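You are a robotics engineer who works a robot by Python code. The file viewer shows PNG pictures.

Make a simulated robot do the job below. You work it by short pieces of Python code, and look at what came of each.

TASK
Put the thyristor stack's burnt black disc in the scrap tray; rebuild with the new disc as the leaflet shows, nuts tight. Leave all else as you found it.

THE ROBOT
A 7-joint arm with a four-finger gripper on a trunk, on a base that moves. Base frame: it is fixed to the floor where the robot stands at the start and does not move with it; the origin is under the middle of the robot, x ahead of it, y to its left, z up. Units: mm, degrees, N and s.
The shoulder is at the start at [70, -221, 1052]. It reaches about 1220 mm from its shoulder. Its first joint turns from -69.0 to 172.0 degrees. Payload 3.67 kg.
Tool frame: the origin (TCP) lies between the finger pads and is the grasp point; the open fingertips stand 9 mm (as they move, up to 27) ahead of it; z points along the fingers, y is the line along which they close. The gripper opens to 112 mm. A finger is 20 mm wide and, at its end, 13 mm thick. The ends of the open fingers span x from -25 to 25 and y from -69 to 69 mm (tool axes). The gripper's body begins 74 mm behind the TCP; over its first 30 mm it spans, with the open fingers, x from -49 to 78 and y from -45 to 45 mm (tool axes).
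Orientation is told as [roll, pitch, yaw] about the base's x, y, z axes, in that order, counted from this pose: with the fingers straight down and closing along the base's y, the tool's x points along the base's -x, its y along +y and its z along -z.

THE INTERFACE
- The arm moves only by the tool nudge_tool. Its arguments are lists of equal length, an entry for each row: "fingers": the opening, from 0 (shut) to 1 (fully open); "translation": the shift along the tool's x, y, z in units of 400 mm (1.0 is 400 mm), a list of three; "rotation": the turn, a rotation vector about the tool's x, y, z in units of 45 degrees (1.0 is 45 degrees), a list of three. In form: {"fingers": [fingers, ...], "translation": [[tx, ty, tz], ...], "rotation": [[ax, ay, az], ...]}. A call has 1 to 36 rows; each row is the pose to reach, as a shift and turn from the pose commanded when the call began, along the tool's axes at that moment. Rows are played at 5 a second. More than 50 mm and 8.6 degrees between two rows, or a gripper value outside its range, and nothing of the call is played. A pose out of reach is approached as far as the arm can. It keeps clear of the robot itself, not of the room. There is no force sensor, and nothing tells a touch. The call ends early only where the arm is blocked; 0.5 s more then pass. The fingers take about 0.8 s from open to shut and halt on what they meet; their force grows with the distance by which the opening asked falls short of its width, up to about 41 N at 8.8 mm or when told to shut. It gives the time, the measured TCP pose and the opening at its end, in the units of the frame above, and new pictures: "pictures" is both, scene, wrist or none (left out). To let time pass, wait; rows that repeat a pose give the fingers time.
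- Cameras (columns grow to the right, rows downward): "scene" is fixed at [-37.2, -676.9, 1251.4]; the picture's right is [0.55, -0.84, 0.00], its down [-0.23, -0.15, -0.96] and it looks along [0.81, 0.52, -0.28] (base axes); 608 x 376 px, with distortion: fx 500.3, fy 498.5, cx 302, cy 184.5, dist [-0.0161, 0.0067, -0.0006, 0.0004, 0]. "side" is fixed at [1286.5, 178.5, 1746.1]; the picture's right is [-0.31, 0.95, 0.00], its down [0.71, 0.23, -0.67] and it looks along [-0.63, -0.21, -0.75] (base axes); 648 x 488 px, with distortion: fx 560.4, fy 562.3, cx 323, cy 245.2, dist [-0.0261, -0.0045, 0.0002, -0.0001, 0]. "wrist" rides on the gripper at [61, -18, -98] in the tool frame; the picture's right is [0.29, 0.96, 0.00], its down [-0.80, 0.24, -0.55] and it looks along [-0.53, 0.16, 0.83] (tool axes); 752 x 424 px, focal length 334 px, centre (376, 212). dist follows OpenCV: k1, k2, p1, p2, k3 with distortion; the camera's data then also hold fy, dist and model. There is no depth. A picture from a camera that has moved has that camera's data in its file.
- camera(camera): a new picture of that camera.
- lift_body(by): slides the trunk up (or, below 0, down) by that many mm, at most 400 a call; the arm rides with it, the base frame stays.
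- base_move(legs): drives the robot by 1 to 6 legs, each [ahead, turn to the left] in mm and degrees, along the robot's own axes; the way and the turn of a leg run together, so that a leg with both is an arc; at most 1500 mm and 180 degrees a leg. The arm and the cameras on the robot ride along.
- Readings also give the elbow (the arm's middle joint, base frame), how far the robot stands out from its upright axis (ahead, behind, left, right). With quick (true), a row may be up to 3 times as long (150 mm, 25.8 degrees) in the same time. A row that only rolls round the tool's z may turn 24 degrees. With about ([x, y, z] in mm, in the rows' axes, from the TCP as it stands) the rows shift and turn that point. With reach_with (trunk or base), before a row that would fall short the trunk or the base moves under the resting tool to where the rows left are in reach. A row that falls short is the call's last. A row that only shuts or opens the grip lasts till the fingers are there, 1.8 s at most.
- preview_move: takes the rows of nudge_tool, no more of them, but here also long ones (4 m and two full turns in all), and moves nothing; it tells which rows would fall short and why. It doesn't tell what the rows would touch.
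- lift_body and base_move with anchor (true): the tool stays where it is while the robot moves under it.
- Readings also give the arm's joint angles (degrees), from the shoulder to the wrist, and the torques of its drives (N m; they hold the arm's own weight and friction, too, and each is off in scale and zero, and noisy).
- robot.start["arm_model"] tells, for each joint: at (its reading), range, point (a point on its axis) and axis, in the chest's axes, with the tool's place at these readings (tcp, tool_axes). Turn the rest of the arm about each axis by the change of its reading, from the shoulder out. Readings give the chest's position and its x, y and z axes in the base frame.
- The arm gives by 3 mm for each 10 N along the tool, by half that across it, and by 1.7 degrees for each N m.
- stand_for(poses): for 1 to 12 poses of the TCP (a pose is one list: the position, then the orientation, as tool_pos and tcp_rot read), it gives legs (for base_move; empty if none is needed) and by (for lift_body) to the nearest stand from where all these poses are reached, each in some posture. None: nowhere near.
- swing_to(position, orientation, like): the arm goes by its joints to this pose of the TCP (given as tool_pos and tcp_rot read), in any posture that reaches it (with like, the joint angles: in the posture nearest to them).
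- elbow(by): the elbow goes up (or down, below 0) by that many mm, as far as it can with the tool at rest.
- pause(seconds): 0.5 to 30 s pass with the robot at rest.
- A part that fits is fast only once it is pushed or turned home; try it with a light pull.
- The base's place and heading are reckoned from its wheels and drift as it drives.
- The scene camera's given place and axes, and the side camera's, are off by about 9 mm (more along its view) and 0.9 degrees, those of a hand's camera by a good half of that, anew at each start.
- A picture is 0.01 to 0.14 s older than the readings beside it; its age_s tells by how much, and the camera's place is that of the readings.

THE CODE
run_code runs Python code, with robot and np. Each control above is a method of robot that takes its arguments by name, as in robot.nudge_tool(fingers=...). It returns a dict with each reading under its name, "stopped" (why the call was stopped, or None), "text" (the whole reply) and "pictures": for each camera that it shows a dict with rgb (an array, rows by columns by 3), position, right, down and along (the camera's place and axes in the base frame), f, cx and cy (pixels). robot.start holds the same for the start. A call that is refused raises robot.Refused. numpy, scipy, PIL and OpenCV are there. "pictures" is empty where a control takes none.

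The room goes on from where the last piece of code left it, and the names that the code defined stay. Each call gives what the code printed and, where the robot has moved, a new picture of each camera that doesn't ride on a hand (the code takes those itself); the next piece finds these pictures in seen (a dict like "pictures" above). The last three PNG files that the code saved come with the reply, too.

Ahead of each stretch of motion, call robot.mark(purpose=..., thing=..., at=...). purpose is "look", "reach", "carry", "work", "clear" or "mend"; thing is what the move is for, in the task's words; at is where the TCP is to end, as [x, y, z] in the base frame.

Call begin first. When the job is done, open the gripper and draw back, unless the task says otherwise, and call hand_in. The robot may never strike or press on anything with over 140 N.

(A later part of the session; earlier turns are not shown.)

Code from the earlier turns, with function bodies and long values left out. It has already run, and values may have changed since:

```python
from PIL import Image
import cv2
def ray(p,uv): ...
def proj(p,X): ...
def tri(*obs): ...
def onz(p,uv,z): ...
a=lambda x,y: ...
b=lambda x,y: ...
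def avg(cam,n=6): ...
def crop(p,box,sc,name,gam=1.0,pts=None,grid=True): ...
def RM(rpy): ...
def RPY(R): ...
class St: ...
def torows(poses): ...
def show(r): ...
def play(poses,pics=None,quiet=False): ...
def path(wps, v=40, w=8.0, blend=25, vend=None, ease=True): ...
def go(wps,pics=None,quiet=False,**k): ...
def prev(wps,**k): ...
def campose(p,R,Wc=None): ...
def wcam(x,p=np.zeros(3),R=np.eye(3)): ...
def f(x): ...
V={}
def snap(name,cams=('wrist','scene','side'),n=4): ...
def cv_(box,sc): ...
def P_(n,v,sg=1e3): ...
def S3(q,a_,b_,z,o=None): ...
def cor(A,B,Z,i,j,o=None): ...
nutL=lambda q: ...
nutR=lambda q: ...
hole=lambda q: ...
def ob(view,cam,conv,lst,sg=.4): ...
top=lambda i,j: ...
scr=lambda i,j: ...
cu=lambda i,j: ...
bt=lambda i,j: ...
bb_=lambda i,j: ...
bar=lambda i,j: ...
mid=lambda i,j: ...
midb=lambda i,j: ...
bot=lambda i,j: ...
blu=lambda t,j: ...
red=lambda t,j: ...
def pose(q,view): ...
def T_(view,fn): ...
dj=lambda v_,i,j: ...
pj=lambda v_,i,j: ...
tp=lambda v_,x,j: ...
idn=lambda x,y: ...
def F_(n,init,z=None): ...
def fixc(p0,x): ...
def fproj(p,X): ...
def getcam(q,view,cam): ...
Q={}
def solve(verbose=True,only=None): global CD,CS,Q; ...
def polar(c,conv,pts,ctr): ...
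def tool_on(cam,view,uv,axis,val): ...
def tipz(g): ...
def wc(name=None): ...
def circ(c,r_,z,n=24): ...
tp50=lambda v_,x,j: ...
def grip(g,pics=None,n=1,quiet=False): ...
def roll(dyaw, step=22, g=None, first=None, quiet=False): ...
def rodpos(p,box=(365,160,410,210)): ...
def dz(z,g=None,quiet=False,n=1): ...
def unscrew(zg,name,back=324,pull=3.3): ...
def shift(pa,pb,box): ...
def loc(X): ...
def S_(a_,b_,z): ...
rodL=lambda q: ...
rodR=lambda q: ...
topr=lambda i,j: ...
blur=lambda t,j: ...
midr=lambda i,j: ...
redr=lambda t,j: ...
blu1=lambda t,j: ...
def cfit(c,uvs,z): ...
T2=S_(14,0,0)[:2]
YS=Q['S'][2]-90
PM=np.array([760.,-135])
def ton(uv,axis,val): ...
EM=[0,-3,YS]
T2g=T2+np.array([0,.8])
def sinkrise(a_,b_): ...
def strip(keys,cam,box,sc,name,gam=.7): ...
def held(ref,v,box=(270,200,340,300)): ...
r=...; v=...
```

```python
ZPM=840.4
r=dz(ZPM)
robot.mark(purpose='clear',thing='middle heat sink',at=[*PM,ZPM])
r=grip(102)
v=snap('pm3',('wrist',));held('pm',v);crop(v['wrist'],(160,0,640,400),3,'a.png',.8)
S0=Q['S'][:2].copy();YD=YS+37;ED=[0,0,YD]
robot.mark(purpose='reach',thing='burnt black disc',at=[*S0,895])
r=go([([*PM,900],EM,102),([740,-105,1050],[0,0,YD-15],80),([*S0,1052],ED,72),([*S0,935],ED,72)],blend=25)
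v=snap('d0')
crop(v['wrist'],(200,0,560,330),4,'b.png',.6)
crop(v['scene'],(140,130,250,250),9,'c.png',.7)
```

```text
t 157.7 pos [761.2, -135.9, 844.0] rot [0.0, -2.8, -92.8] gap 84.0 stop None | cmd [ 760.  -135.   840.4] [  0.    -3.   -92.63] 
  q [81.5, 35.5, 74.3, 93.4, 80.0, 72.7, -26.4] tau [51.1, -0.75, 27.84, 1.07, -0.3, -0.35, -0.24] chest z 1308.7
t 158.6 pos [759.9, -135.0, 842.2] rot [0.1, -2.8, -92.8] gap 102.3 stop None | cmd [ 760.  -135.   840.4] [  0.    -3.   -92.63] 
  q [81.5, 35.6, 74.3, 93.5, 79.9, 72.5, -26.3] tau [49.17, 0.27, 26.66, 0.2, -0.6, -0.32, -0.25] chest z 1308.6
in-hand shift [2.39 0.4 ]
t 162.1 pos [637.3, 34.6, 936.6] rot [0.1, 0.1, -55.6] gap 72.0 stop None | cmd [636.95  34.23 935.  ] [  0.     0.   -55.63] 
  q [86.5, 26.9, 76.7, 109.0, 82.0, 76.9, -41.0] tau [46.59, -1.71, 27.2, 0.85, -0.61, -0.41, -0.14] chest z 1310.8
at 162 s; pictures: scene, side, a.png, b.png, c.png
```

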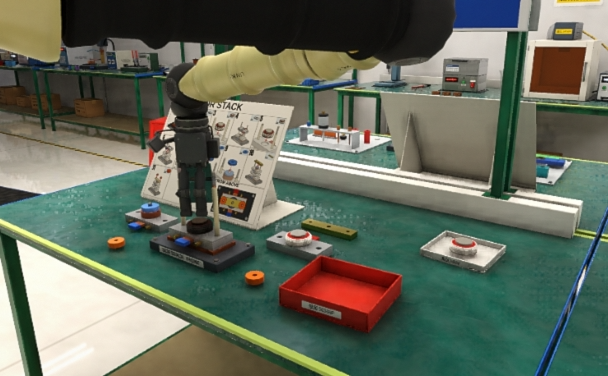

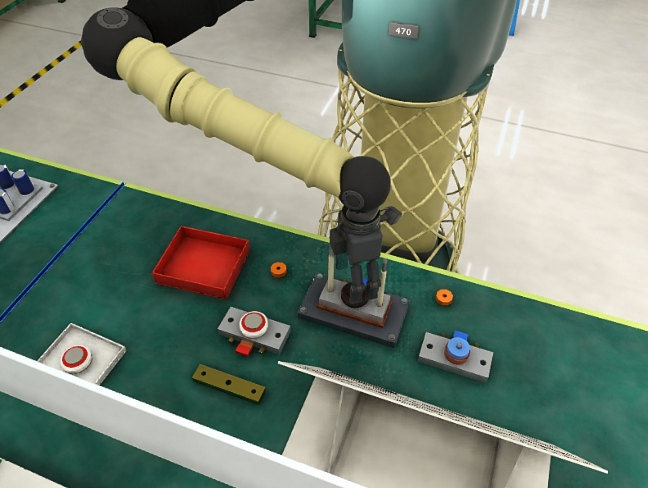

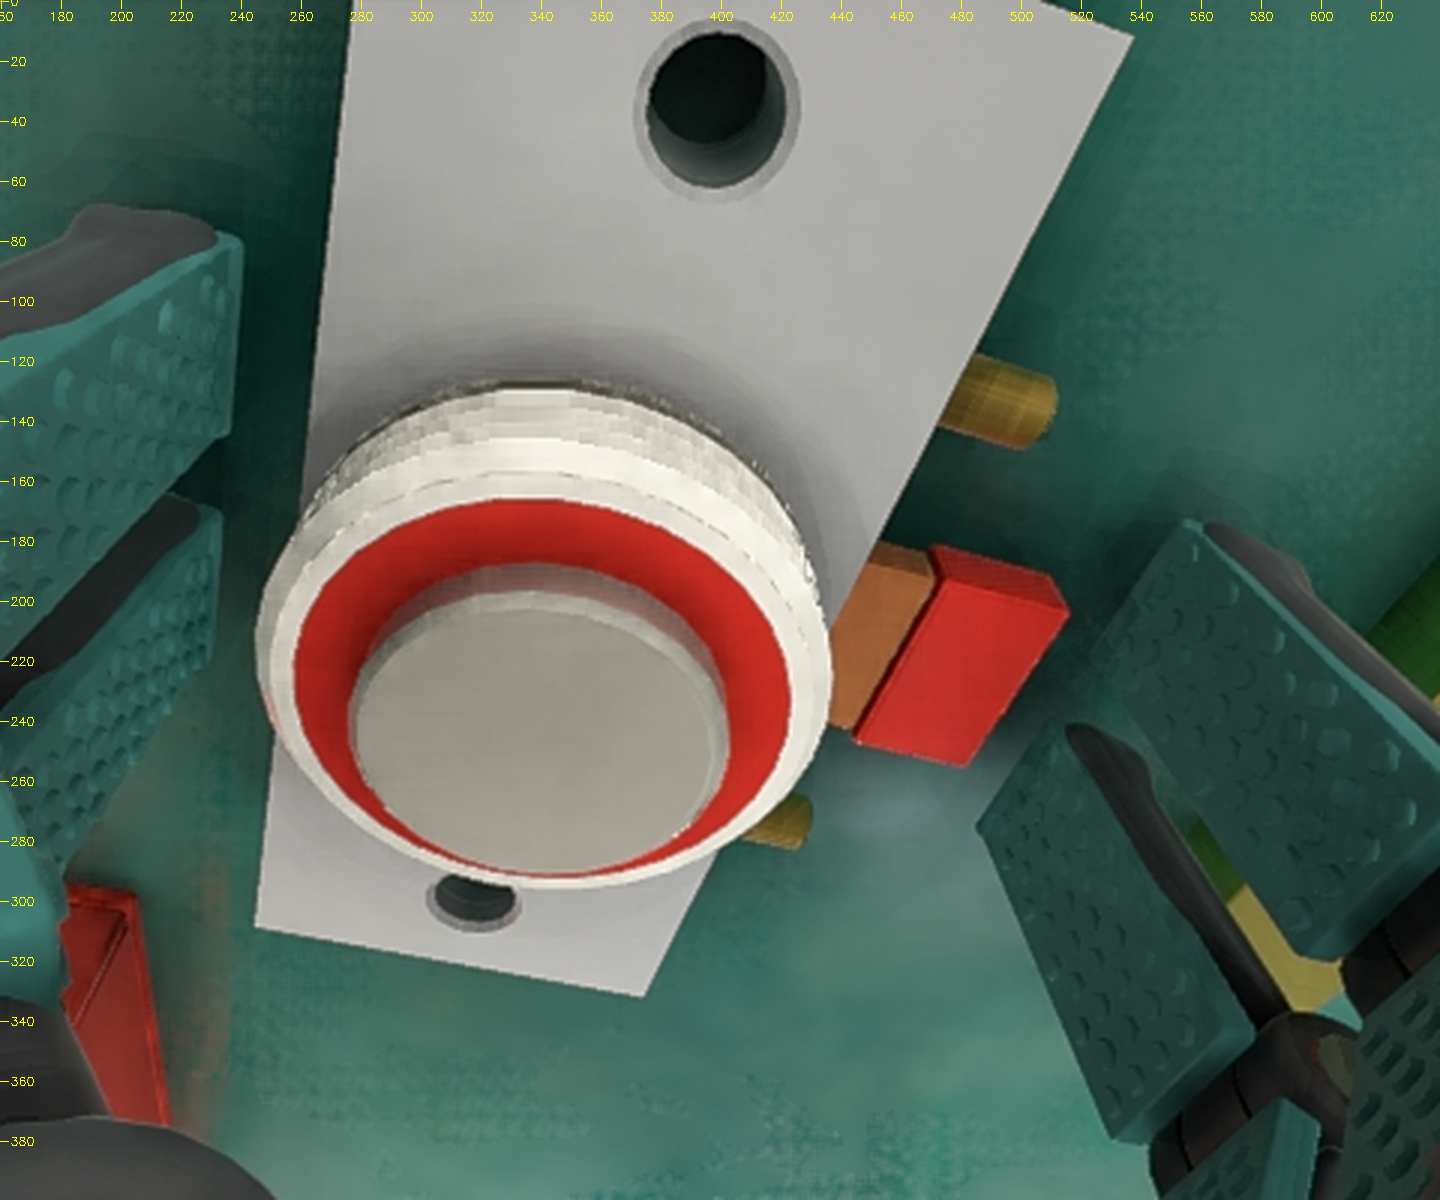

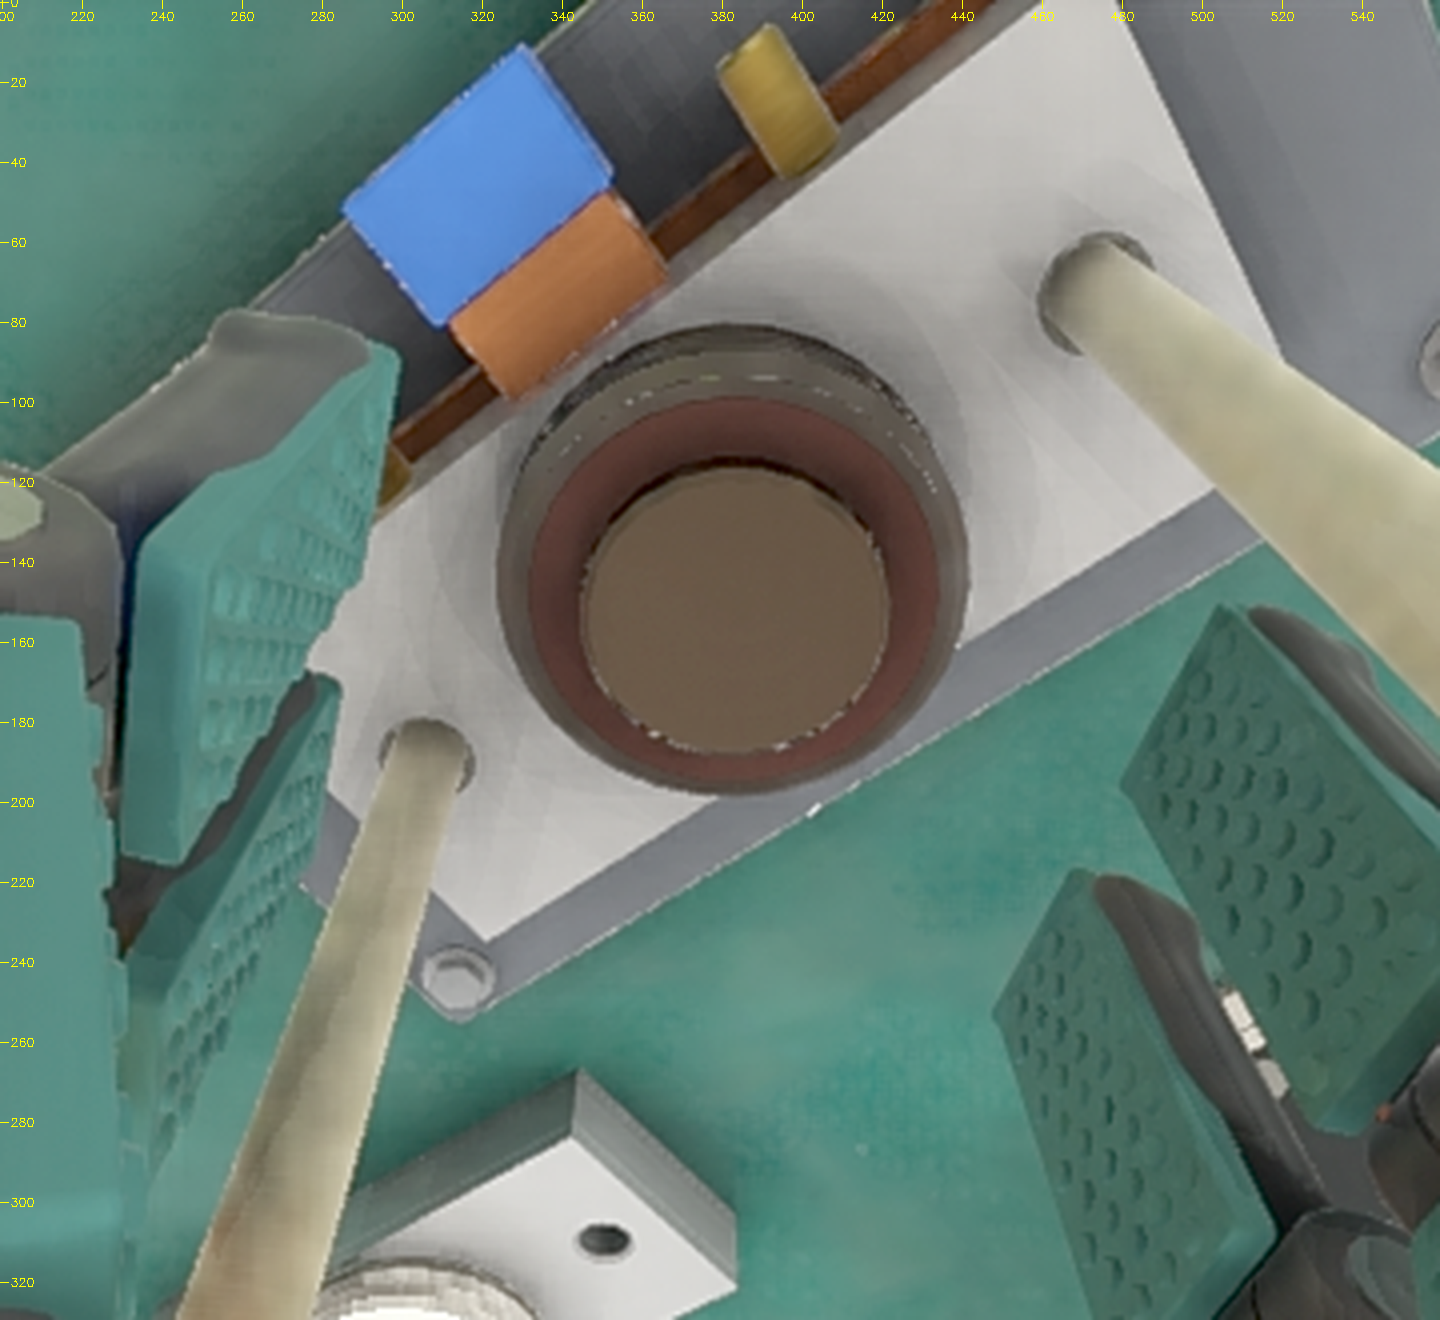

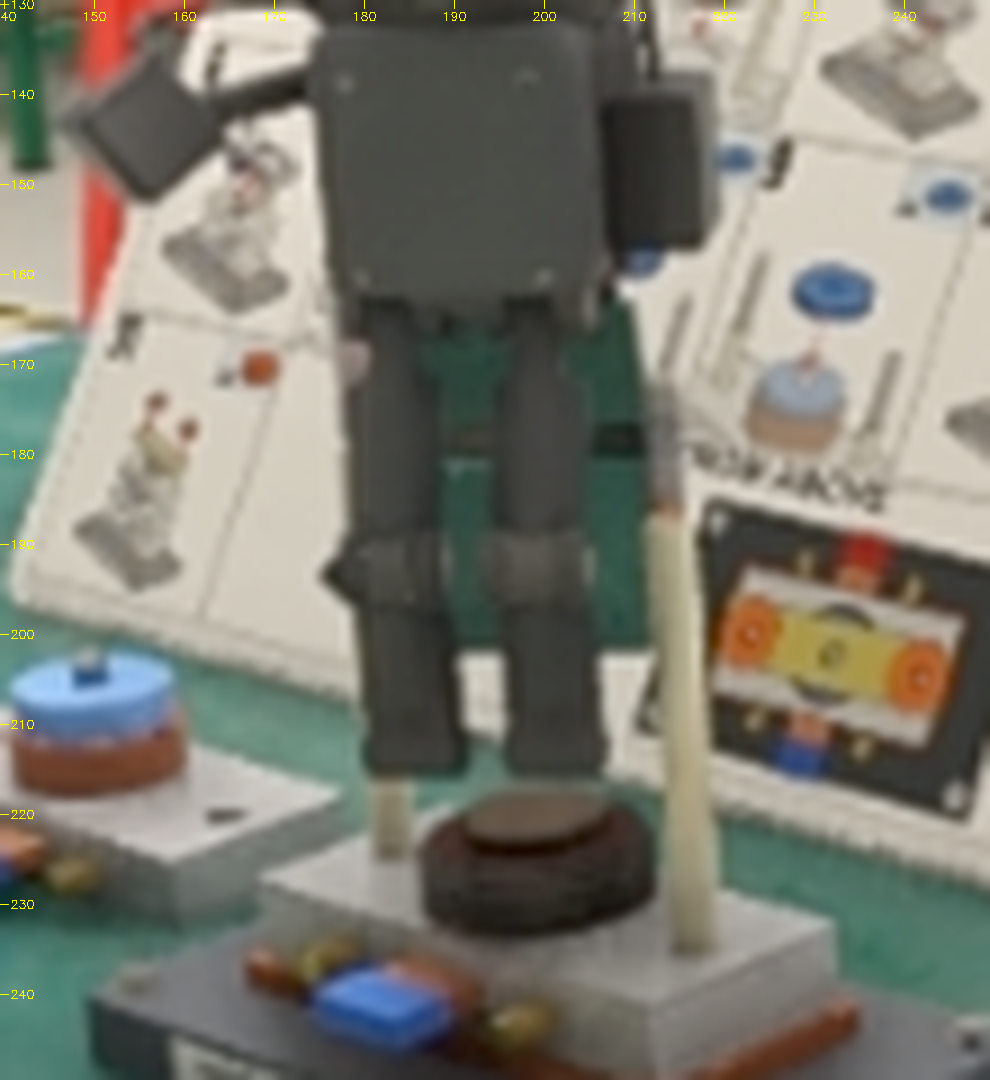

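```python
c=wc('d0');cv=cv_((200,0),4)
o=cfit(c,[cv(*x) for x in[(529,595),(939,590),(735,397),(735,782)]],883.9);print('ring',loc(o[0]),o[1:])
print('corner',loc(onz(c,cv(487,941),867.5)),'holes',loc(onz(c,cv(1097,293),867.5)),loc(onz(c,cv(428,760),867.5)),'screw',loc(onz(c,cv(457,979),842.5)))
r=go([([*S0,895],ED,68)],v=15)
v=snap('d1')
crop(v['wrist'],(200,0,560,330),3,'a.png',.6)
robot.mark(purpose='carry',thing='burnt black disc to the scrap tray',at=[623,-304,853])
r=grip(0);v=snap('d2')
crop(v['wrist'],(200,0,560,330),3,'b.png',.6)
r=dz(903,n=3);v=snap('d3');held('d2',v,(345,130,425,240))
strip(('d1','d2','d3'),'scene',(160,160,240,245),7,'c.png')
```

```text
ring [-0.11  0.11] (np.float64(22.975802387139023), np.float64(0.05406056014927785))
corner [ 27.55 -63.7 ] holes [-0.45 50.01] [ -0.3  -49.69] screw [ 43.5  -88.84]
t 163.3 pos [636.3, 34.2, 897.6] rot [0.0, 0.1, -55.6] gap 68.5 stop None | cmd [636.95  34.23 895.  ] [  0.     0.   -55.63] 
  q [84.4, 26.2, 74.5, 107.5, 79.6, 74.6, -41.1] tau [47.66, -0.92, 27.97, 2.06, -0.48, -0.25, -0.18] chest z 1310.8
t 164.4 pos [636.3, 34.2, 897.8] rot [0.1, 0.1, -55.6] gap 52.1 stop None | cmd [636.95  34.23 895.  ] [  0.     0.   -55.63] 
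  q [84.4, 26.2, 74.5, 107.5, 79.5, 74.4, -41.0] tau [46.3, -0.73, 25.92, 1.36, -0.49, 0.08, -0.22] chest z 1310.8
t 165.4 pos [637.1, 34.2, 905.4] rot [0.1, 0.1, -55.6] gap 52.1 stop None | cmd [636.95  34.23 903.  ] [  0.     0.   -55.63] 
  q [84.2, 26.4, 75.5, 107.7, 79.6, 75.4, -41.1] tau [47.38, -1.3, 28.88, 1.77, -0.41, -0.11, -0.2] chest z 1312.2
in-hand shift [-0.06 -0.03]
at 165 s; pictures: scene, side, a.png, b.png, c.png
```

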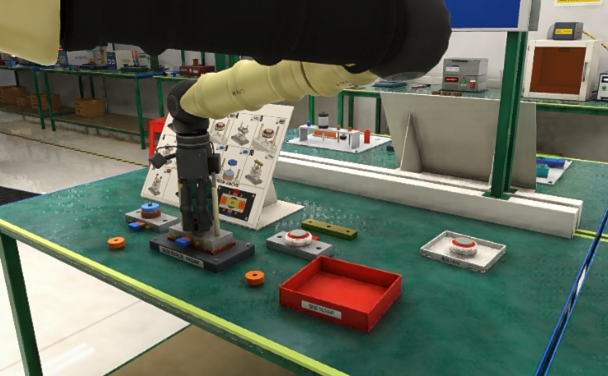

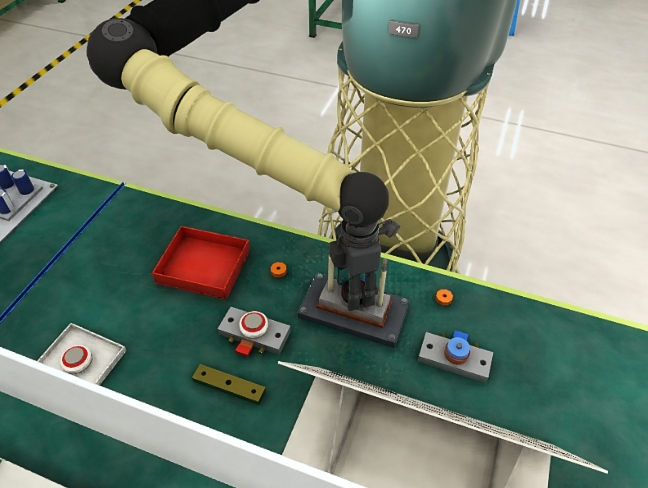

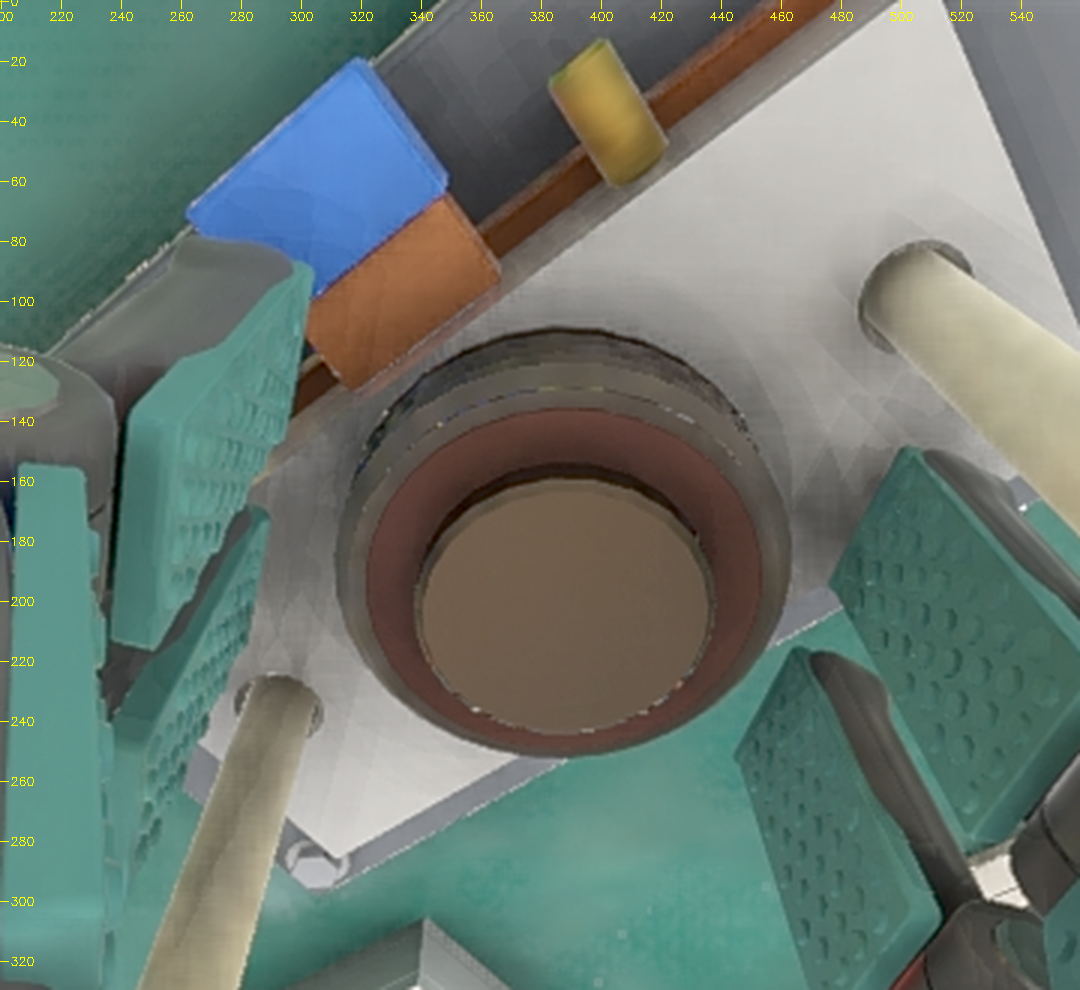

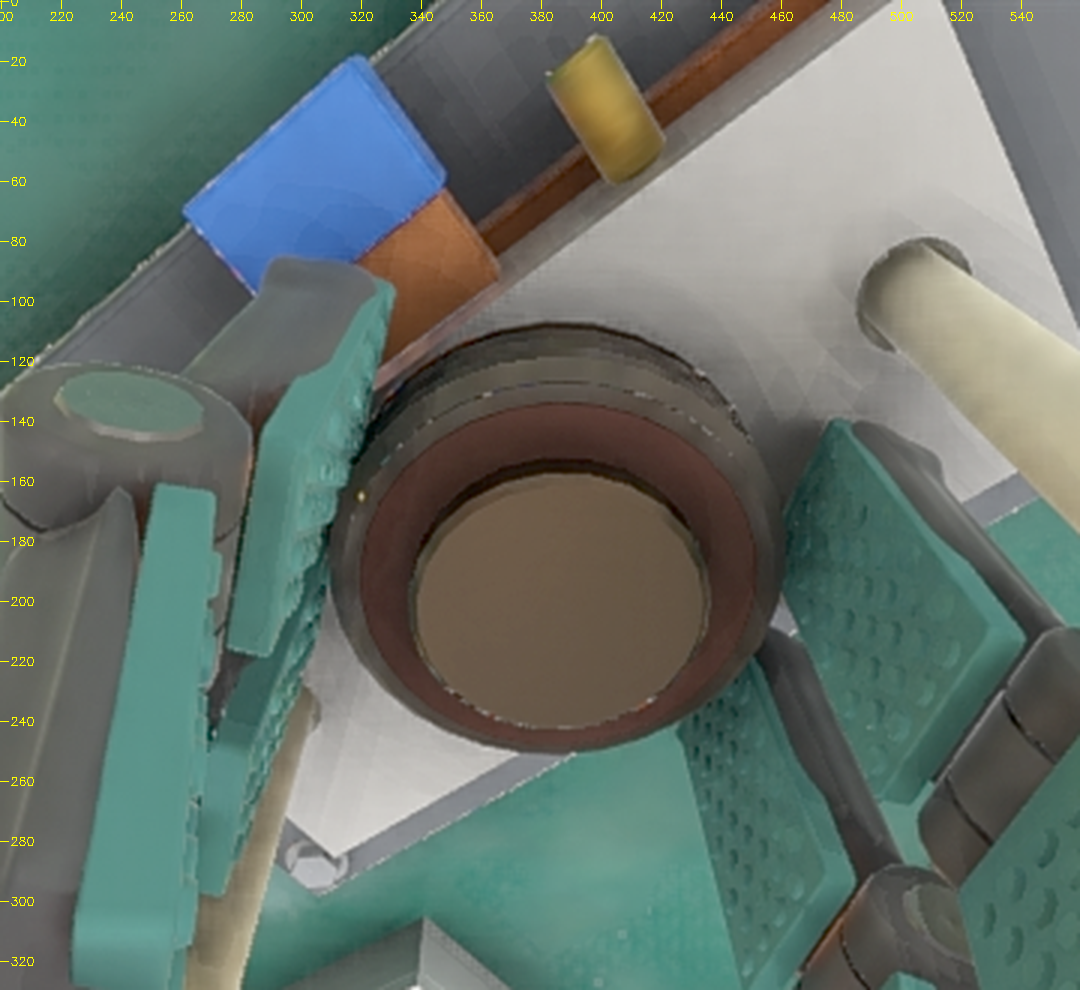

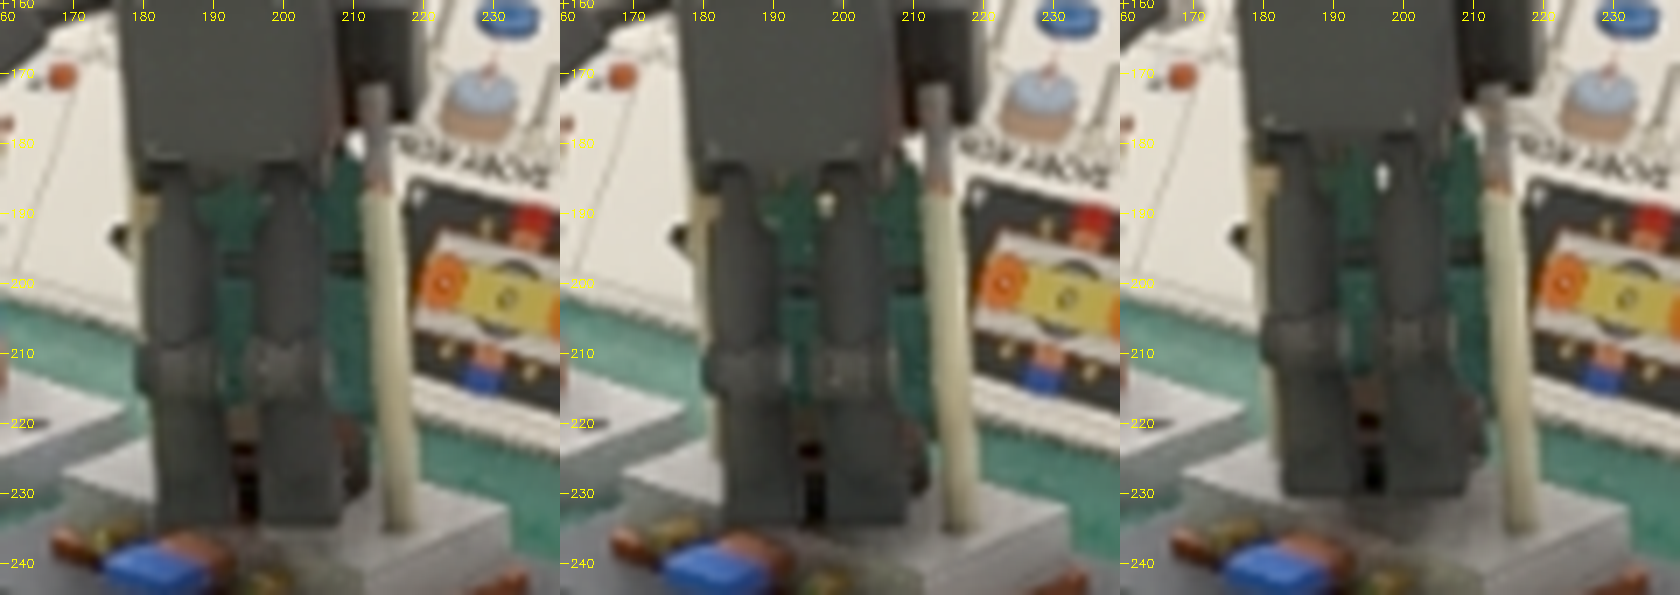

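```python
PS=np.mean([Q['tr%d'%i] for i in range(4)],0);print(PS)
c=wc('n1');cv=cv_((180,230),5)
for z in(822,824,826): print(z,onz(c,cv(98,435),z),onz(c,cv(497,537),z))
print(Q['tr3'],Q['tr2'])
r=go([([*S0,1040],ED,0),([*S0,1062],ED,0),([*(PS+[2,40]),1020],[0,0,YD-10],0),([*PS,900],[0,0,YD-14],0),([*PS,859],[0,0,YD-14],0)],v=36,blend=30)
v=snap('s0')
r=dz(854,n=2)
v=snap('s1');print('hand sank',shift(V['s0']['side'],v['side'],(175,190,215,235)))
crop(v['wrist'],(100,0,660,380),2,'a.png',.7)
```

```text
[ 624.02 -303.74]
822 [ 561.69 -386.2   822.  ] [ 695.08 -380.31  822.  ]
824 [ 561.97 -383.28  824.  ] [ 694.63 -377.42  824.  ]
826 [ 562.26 -380.36  826.  ] [ 694.18 -374.53  826.  ]
[ 557.74 -386.07] [ 697.53 -380.52]
t 170.0 pos [624.8, -303.7, 860.7] rot [0.1, 0.3, -69.7] gap 52.1 stop None | cmd [ 624.02 -303.74  859.  ] [  0.     0.   -69.63] 
  q [81.9, 60.7, 72.2, 114.2, 75.6, 69.0, -53.6] tau [36.75, 1.33, 27.29, 3.75, -0.34, -0.12, -0.19] chest z 1313.1
t 170.7 pos [624.4, -303.7, 857.5] rot [0.2, 0.3, -69.7] gap 52.1 stop None | cmd [ 624.02 -303.74  854.  ] [  0.     0.   -69.63] 
  q [81.7, 60.5, 72.0, 113.9, 75.3, 68.7, -53.5] tau [34.98, 0.62, 23.64, 3.71, -0.19, -0.39, -0.18] chest z 1313.1
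hand sank [0.32 1.81]
at 171 s; pictures: scene, side, a.png
```

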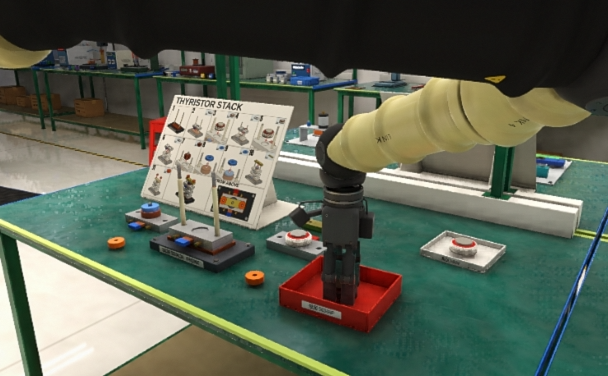

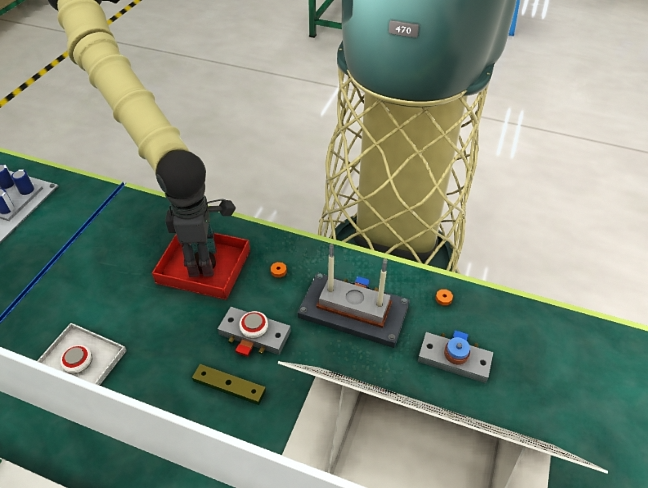

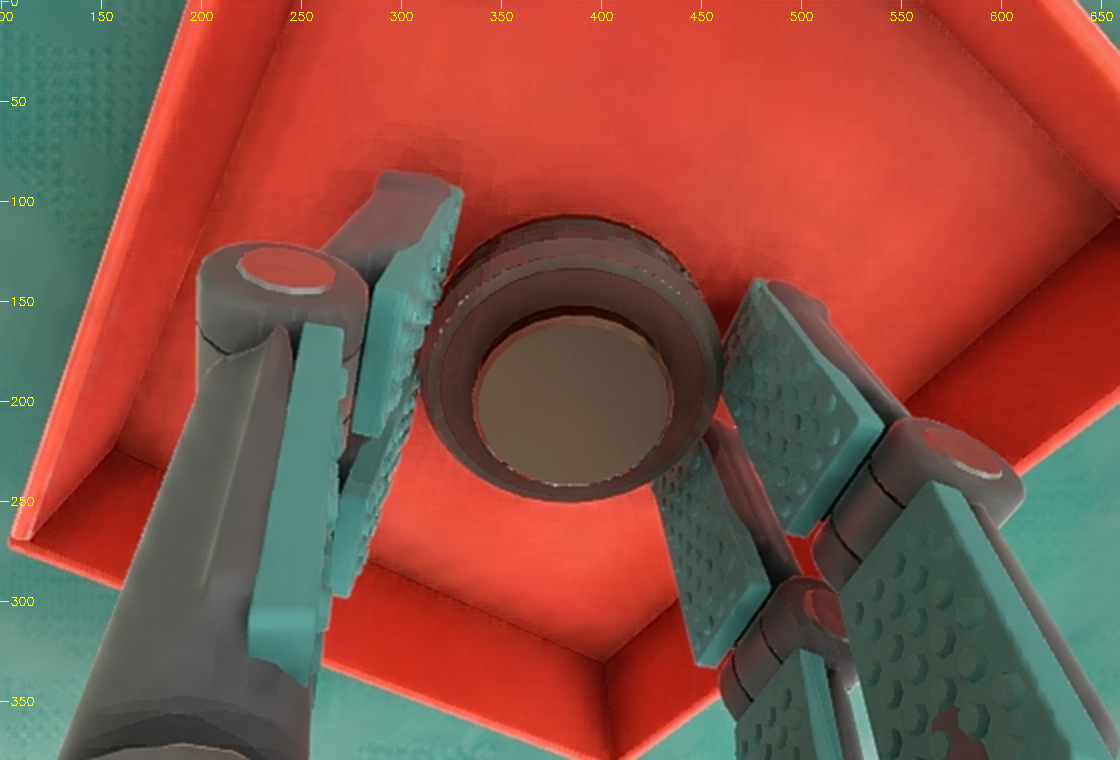

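```python
robot.mark(purpose='clear',thing='burnt black disc',at=[*PS,854])
r=grip(72)
ND=Q['nd'][:2].copy();EN=[0,0,-85]
robot.mark(purpose='reach',thing='new disc',at=[*ND,856])
r=go([([*PS,935],[0,0,YD-14],72),([*ND,945],EN,72),([*ND,898],EN,72)],blend=30)
v=snap('w0')
crop(v['wrist'],(200,0,560,330),4,'b.png',.9)
crop(v['scene'],(410,170,520,280),9,'c.png',.8)
```

```text
t 171.3 pos [626.4, -303.8, 855.1] rot [0.2, 0.3, -69.7] gap 71.8 stop None | cmd [ 624.02 -303.74  854.  ] [  0.     0.   -69.63] 
  q [81.6, 60.4, 71.9, 113.9, 75.1, 68.5, -53.4] tau [34.83, 1.08, 25.33, 3.59, -0.42, -0.3, -0.29] chest z 1313.0
t 174.3 pos [911.0, -422.1, 899.0] rot [0.1, 0.3, -84.6] gap 71.8 stop None | cmd [ 910.47 -421.81  898.  ] [  0.   0. -85.] 
  q [83.4, 43.5, 78.2, 64.5, 92.9, 73.1, -74.3] tau [53.33, 0.48, 23.34, -3.45, -0.46, -0.3, -0.23] chest z 1311.0
at 174 s; pictures: scene, side, b.png, c.png
```

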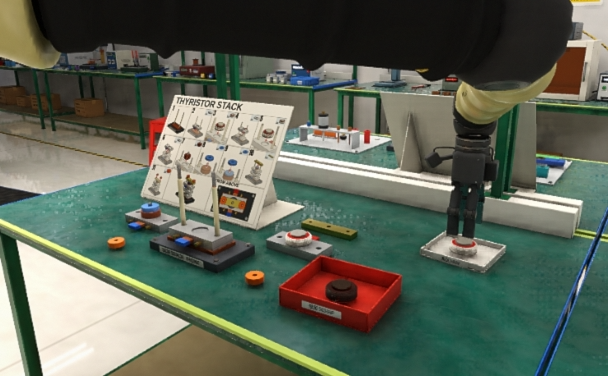

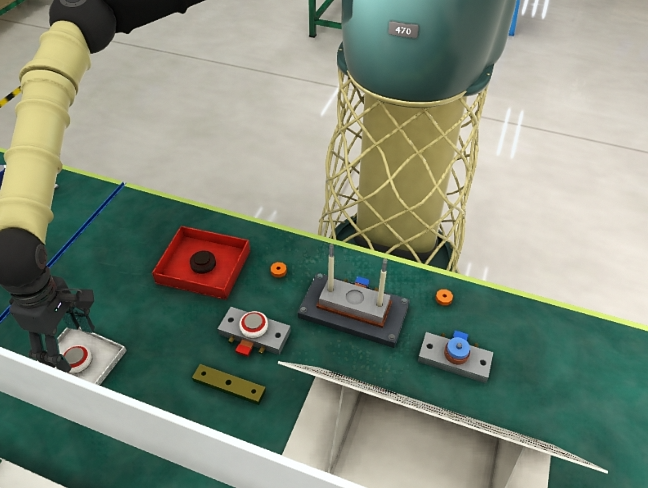

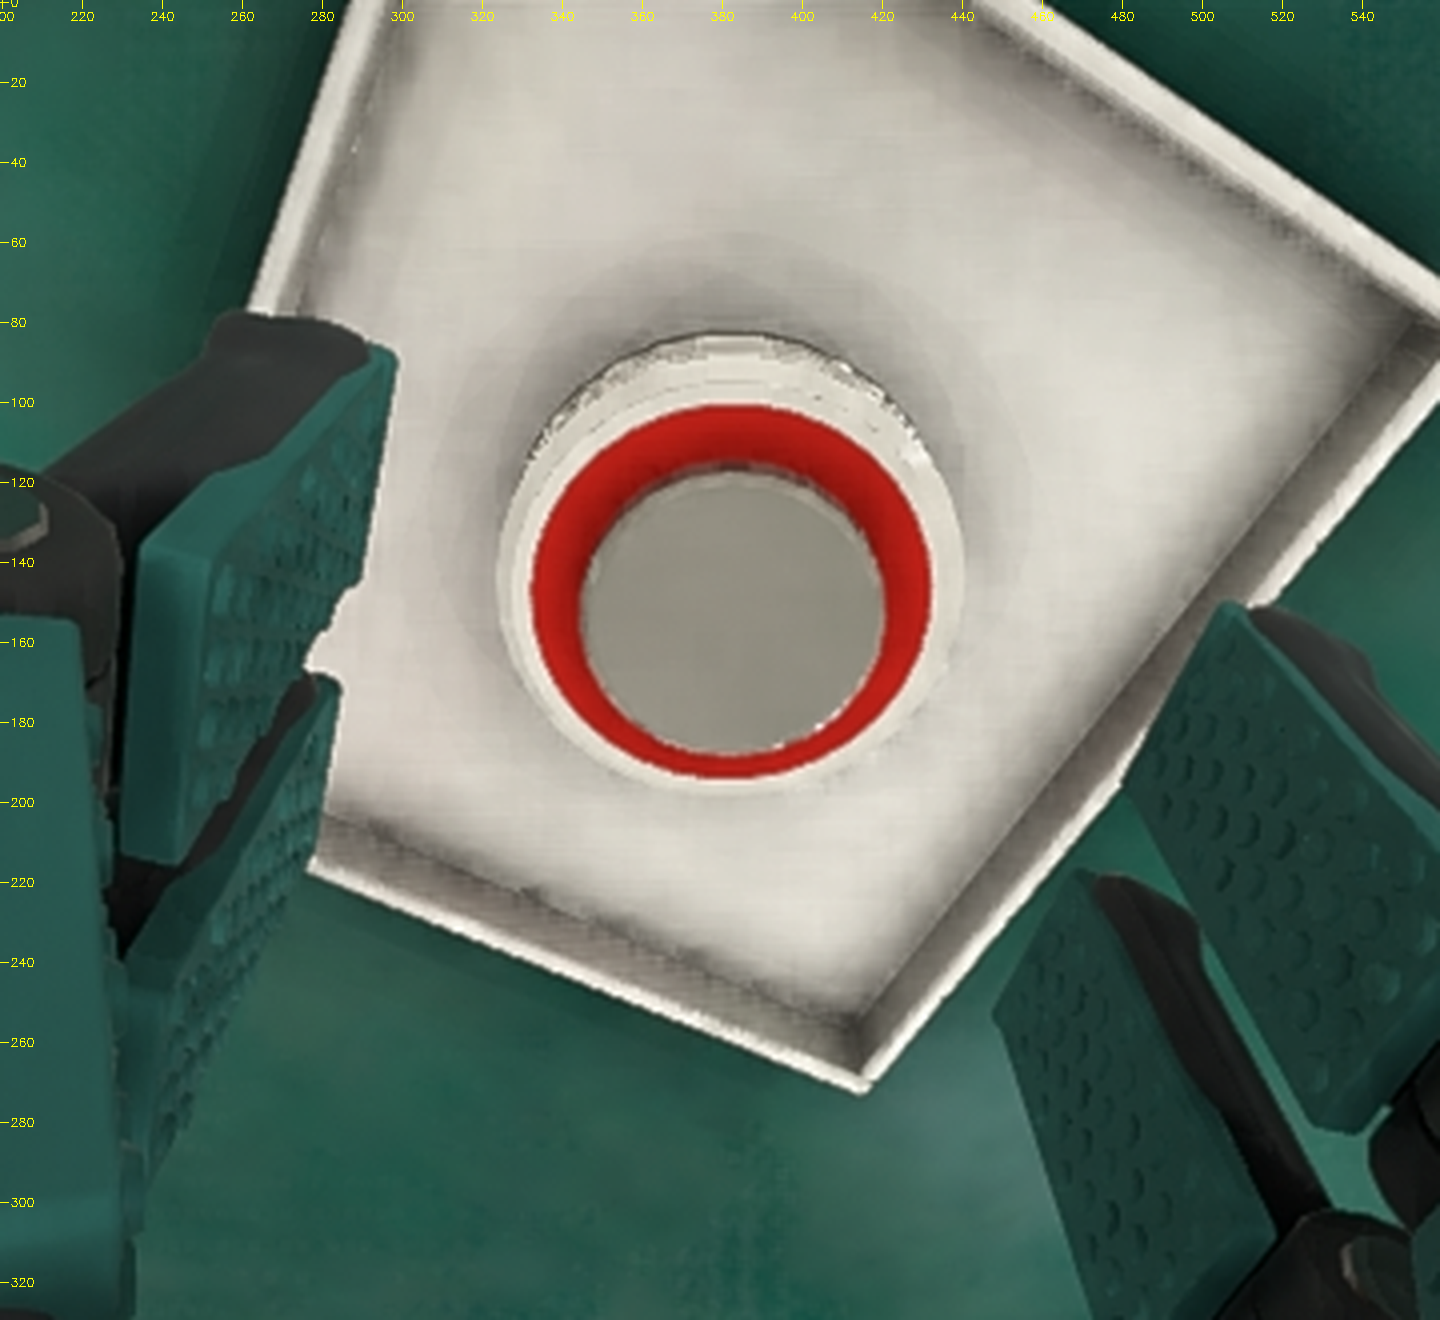

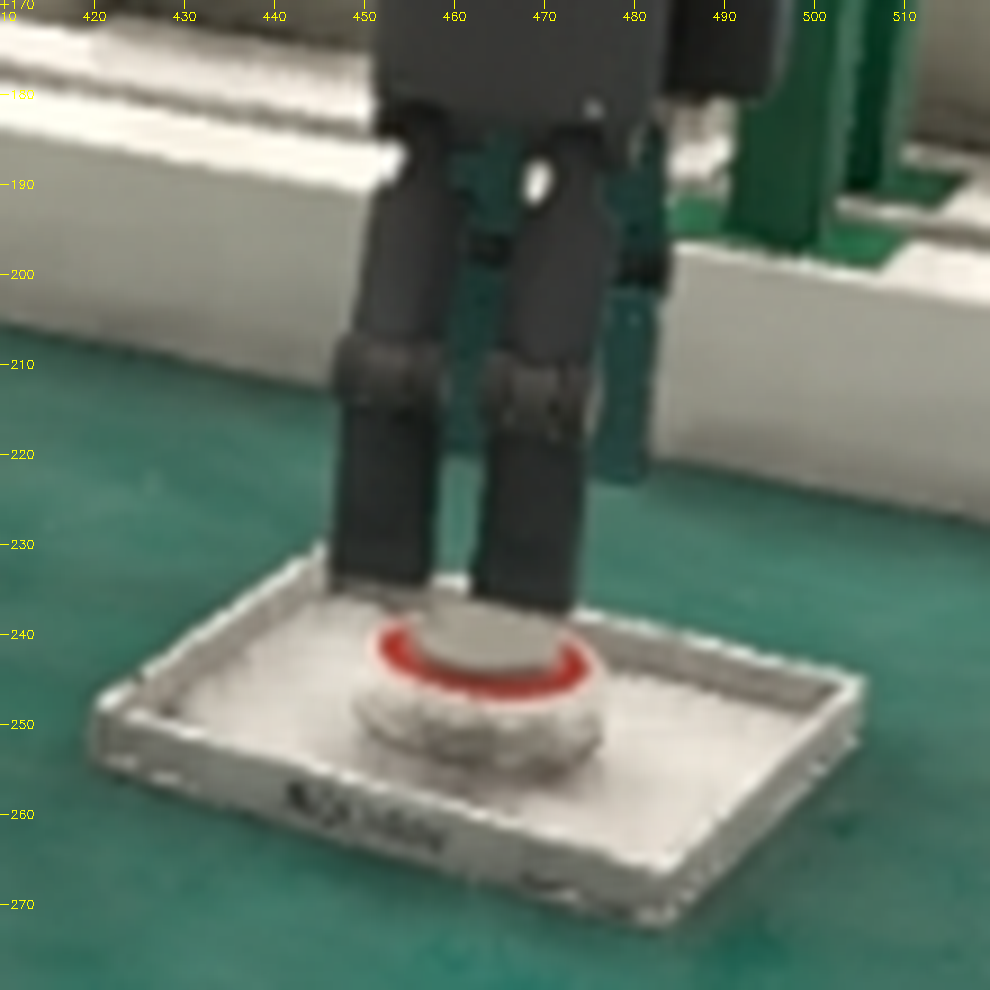

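```python
def redring(p,box):
    a_=p['rgb'].astype(float);m=(a_[...,0]-a_[...,1])/(a_[...,0]+a_[...,1]+1)
    big=cv2.resize(m[box[1]:box[3],box[0]:box[2]],None,fx=4,fy=4,interpolation=cv2.INTER_CUBIC)
    cs,_=cv2.findContours((big>.25).astype(np.uint8),cv2.RETR_EXTERNAL,cv2.CHAIN_APPROX_NONE);c_=max(cs,key=cv2.contourArea)[:,0]
    c_=cv2.convexHull(c_)[:,0]
    return (c_+.5)/4-.5+box[:2]
uv=redring(v['wrist'],(310,80,460,215));c=wc('w0')
for z in(842,844,846): print(z,cfit(c,uv,z))
o=cfit(c,[cv_((200,0),4)(*x) for x in[(532,595),(932,590),(733,404),(730,779)]],844);print(o)
zr=844+(o[1]-22.98)/.148;o=cfit(c,[cv_((200,0),4)(*x) for x in[(532,595),(932,590),(733,404),(730,779)]],zr);print(zr,o)
ND=o[0];ZND=zr+(895-883.9)
assert abs(ZND-855.5)<3
r=go([([*ND,ZND],EN,68)],v=15)
v=snap('w1');crop(v['wrist'],(200,0,560,330),3,'a.png',.9)
```

```text
842 (array([ 911.14, -423.85]), np.float64(23.233116353485332), np.float64(0.12150651146211544))
844 (array([ 910.75, -423.06]), np.float64(22.912035836301232), np.float64(0.1198272974653456))
846 (array([ 910.37, -422.27]), np.float64(22.59095531903644), np.float64(0.11814808354082373))
(array([ 910.83, -423.02]), np.float64(22.88283377266958), np.float64(0.042909256573281596))
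843.3434714369566 (array([ 910.96, -423.28]), np.float64(22.98809870350775), np.float64(0.043106646448755725))
t 175.8 pos [911.7, -423.3, 854.8] rot [-0.1, 0.4, -85.0] gap 68.3 stop None | cmd [ 910.96 -423.28  854.44] [  0.   0. -85.] 
  q [80.7, 42.0, 77.6, 61.6, 93.1, 70.2, -75.1] tau [54.26, 1.31, 23.38, -3.78, -0.57, -0.28, -0.14] chest z 1311.0
at 176 s; pictures: scene, side, a.png
```

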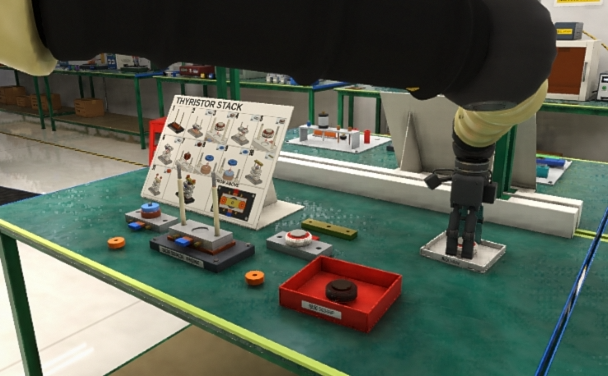

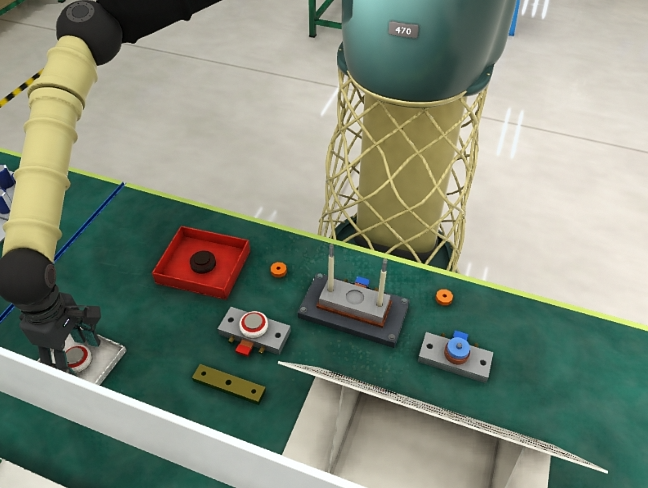

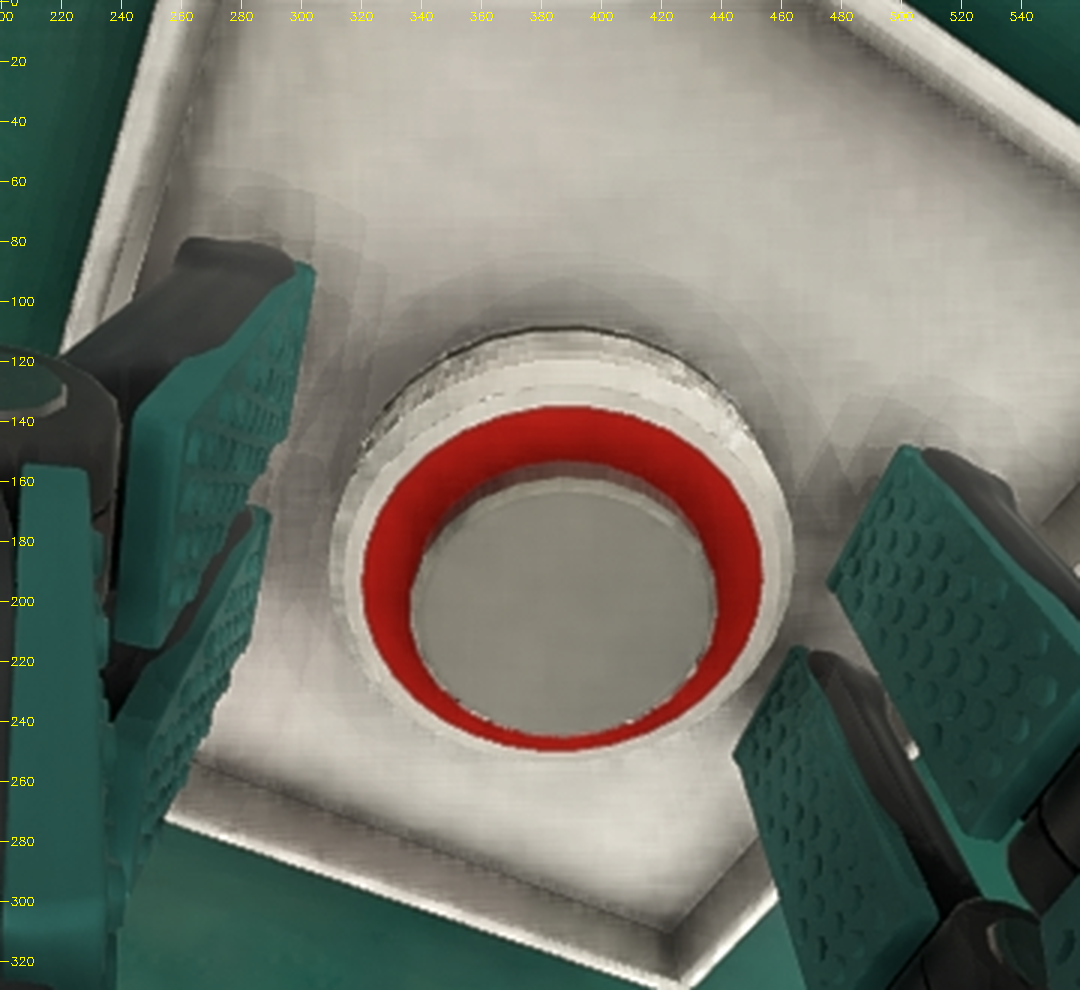

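```python
robot.mark(purpose='carry',thing='new disc',at=[*S0,895])
r=grip(0);v=snap('w2',('wrist',))
assert 50<r['finger_gap']<55
r=go([([*ND,960],EN,0),([*(S0+[25,-40]),1060],ED,0),([*S0,1060],ED,0),([*S0,1030],ED,0),([*S0,903],ED,0)],v=38,blend=40)
v=snap('w3')
crop(v['wrist'],(200,0,560,330),3,'a.png',.8)
crop(V['d3']['wrist'],(200,0,560,330),3,'b.png',.6)
print('hand vs old: tab',shift(V['d3']['wrist'],v['wrist'],(300,12,350,60)),'hole',shift(V['d3']['wrist'],v['wrist'],(472,70,525,115)),'nipple',shift(V['d3']['wrist'],v['wrist'],(378,9,425,60)))
uv=redring(v['wrist'],(300,110,470,270))
for z in(10,11,12):
    P=np.array([ton(u,2,z)[:2] for u in uv]);A=np.c_[2*P,np.ones(len(P))];x=np.linalg.lstsq(A,(P**2).sum(1),rcond=None)[0];print(z,x[:2],np.sqrt(x[2]+x[:2]@x[:2]))
```

```text
t 176.8 pos [911.8, -423.3, 855.2] rot [0.3, 0.0, -85.2] gap 52.9 stop None | cmd [ 910.96 -423.28  854.44] [  0.   0. -85.] 
  q [80.8, 42.2, 77.4, 62.0, 92.6, 69.9, -74.7] tau [51.31, 0.35, 23.69, -4.0, -0.23, 0.06, -0.21] chest z 1311.0
t 181.9 pos [637.9, 34.3, 905.6] rot [0.3, 0.0, -55.7] gap 52.9 stop None | cmd [636.95  34.23 903.  ] [  0.     0.   -55.63] 
  q [84.7, 26.3, 74.7, 107.8, 79.6, 74.7, -40.8] tau [47.93, -2.59, 28.8, 1.0, -0.41, -0.27, -0.3] chest z 1313.2
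hand vs old: tab [ 0.25 -0.45] hole [ 0.67 -0.41] nipple [ 0.36 -0.32]
10 [ 0.63 -0.62] 22.921828330317926
11 [ 0.06 -0.4 ] 23.15402260355965
12 [-0.52 -0.18] 23.386216876801353
at 182 s; pictures: scene, side, a.png, b.png
```

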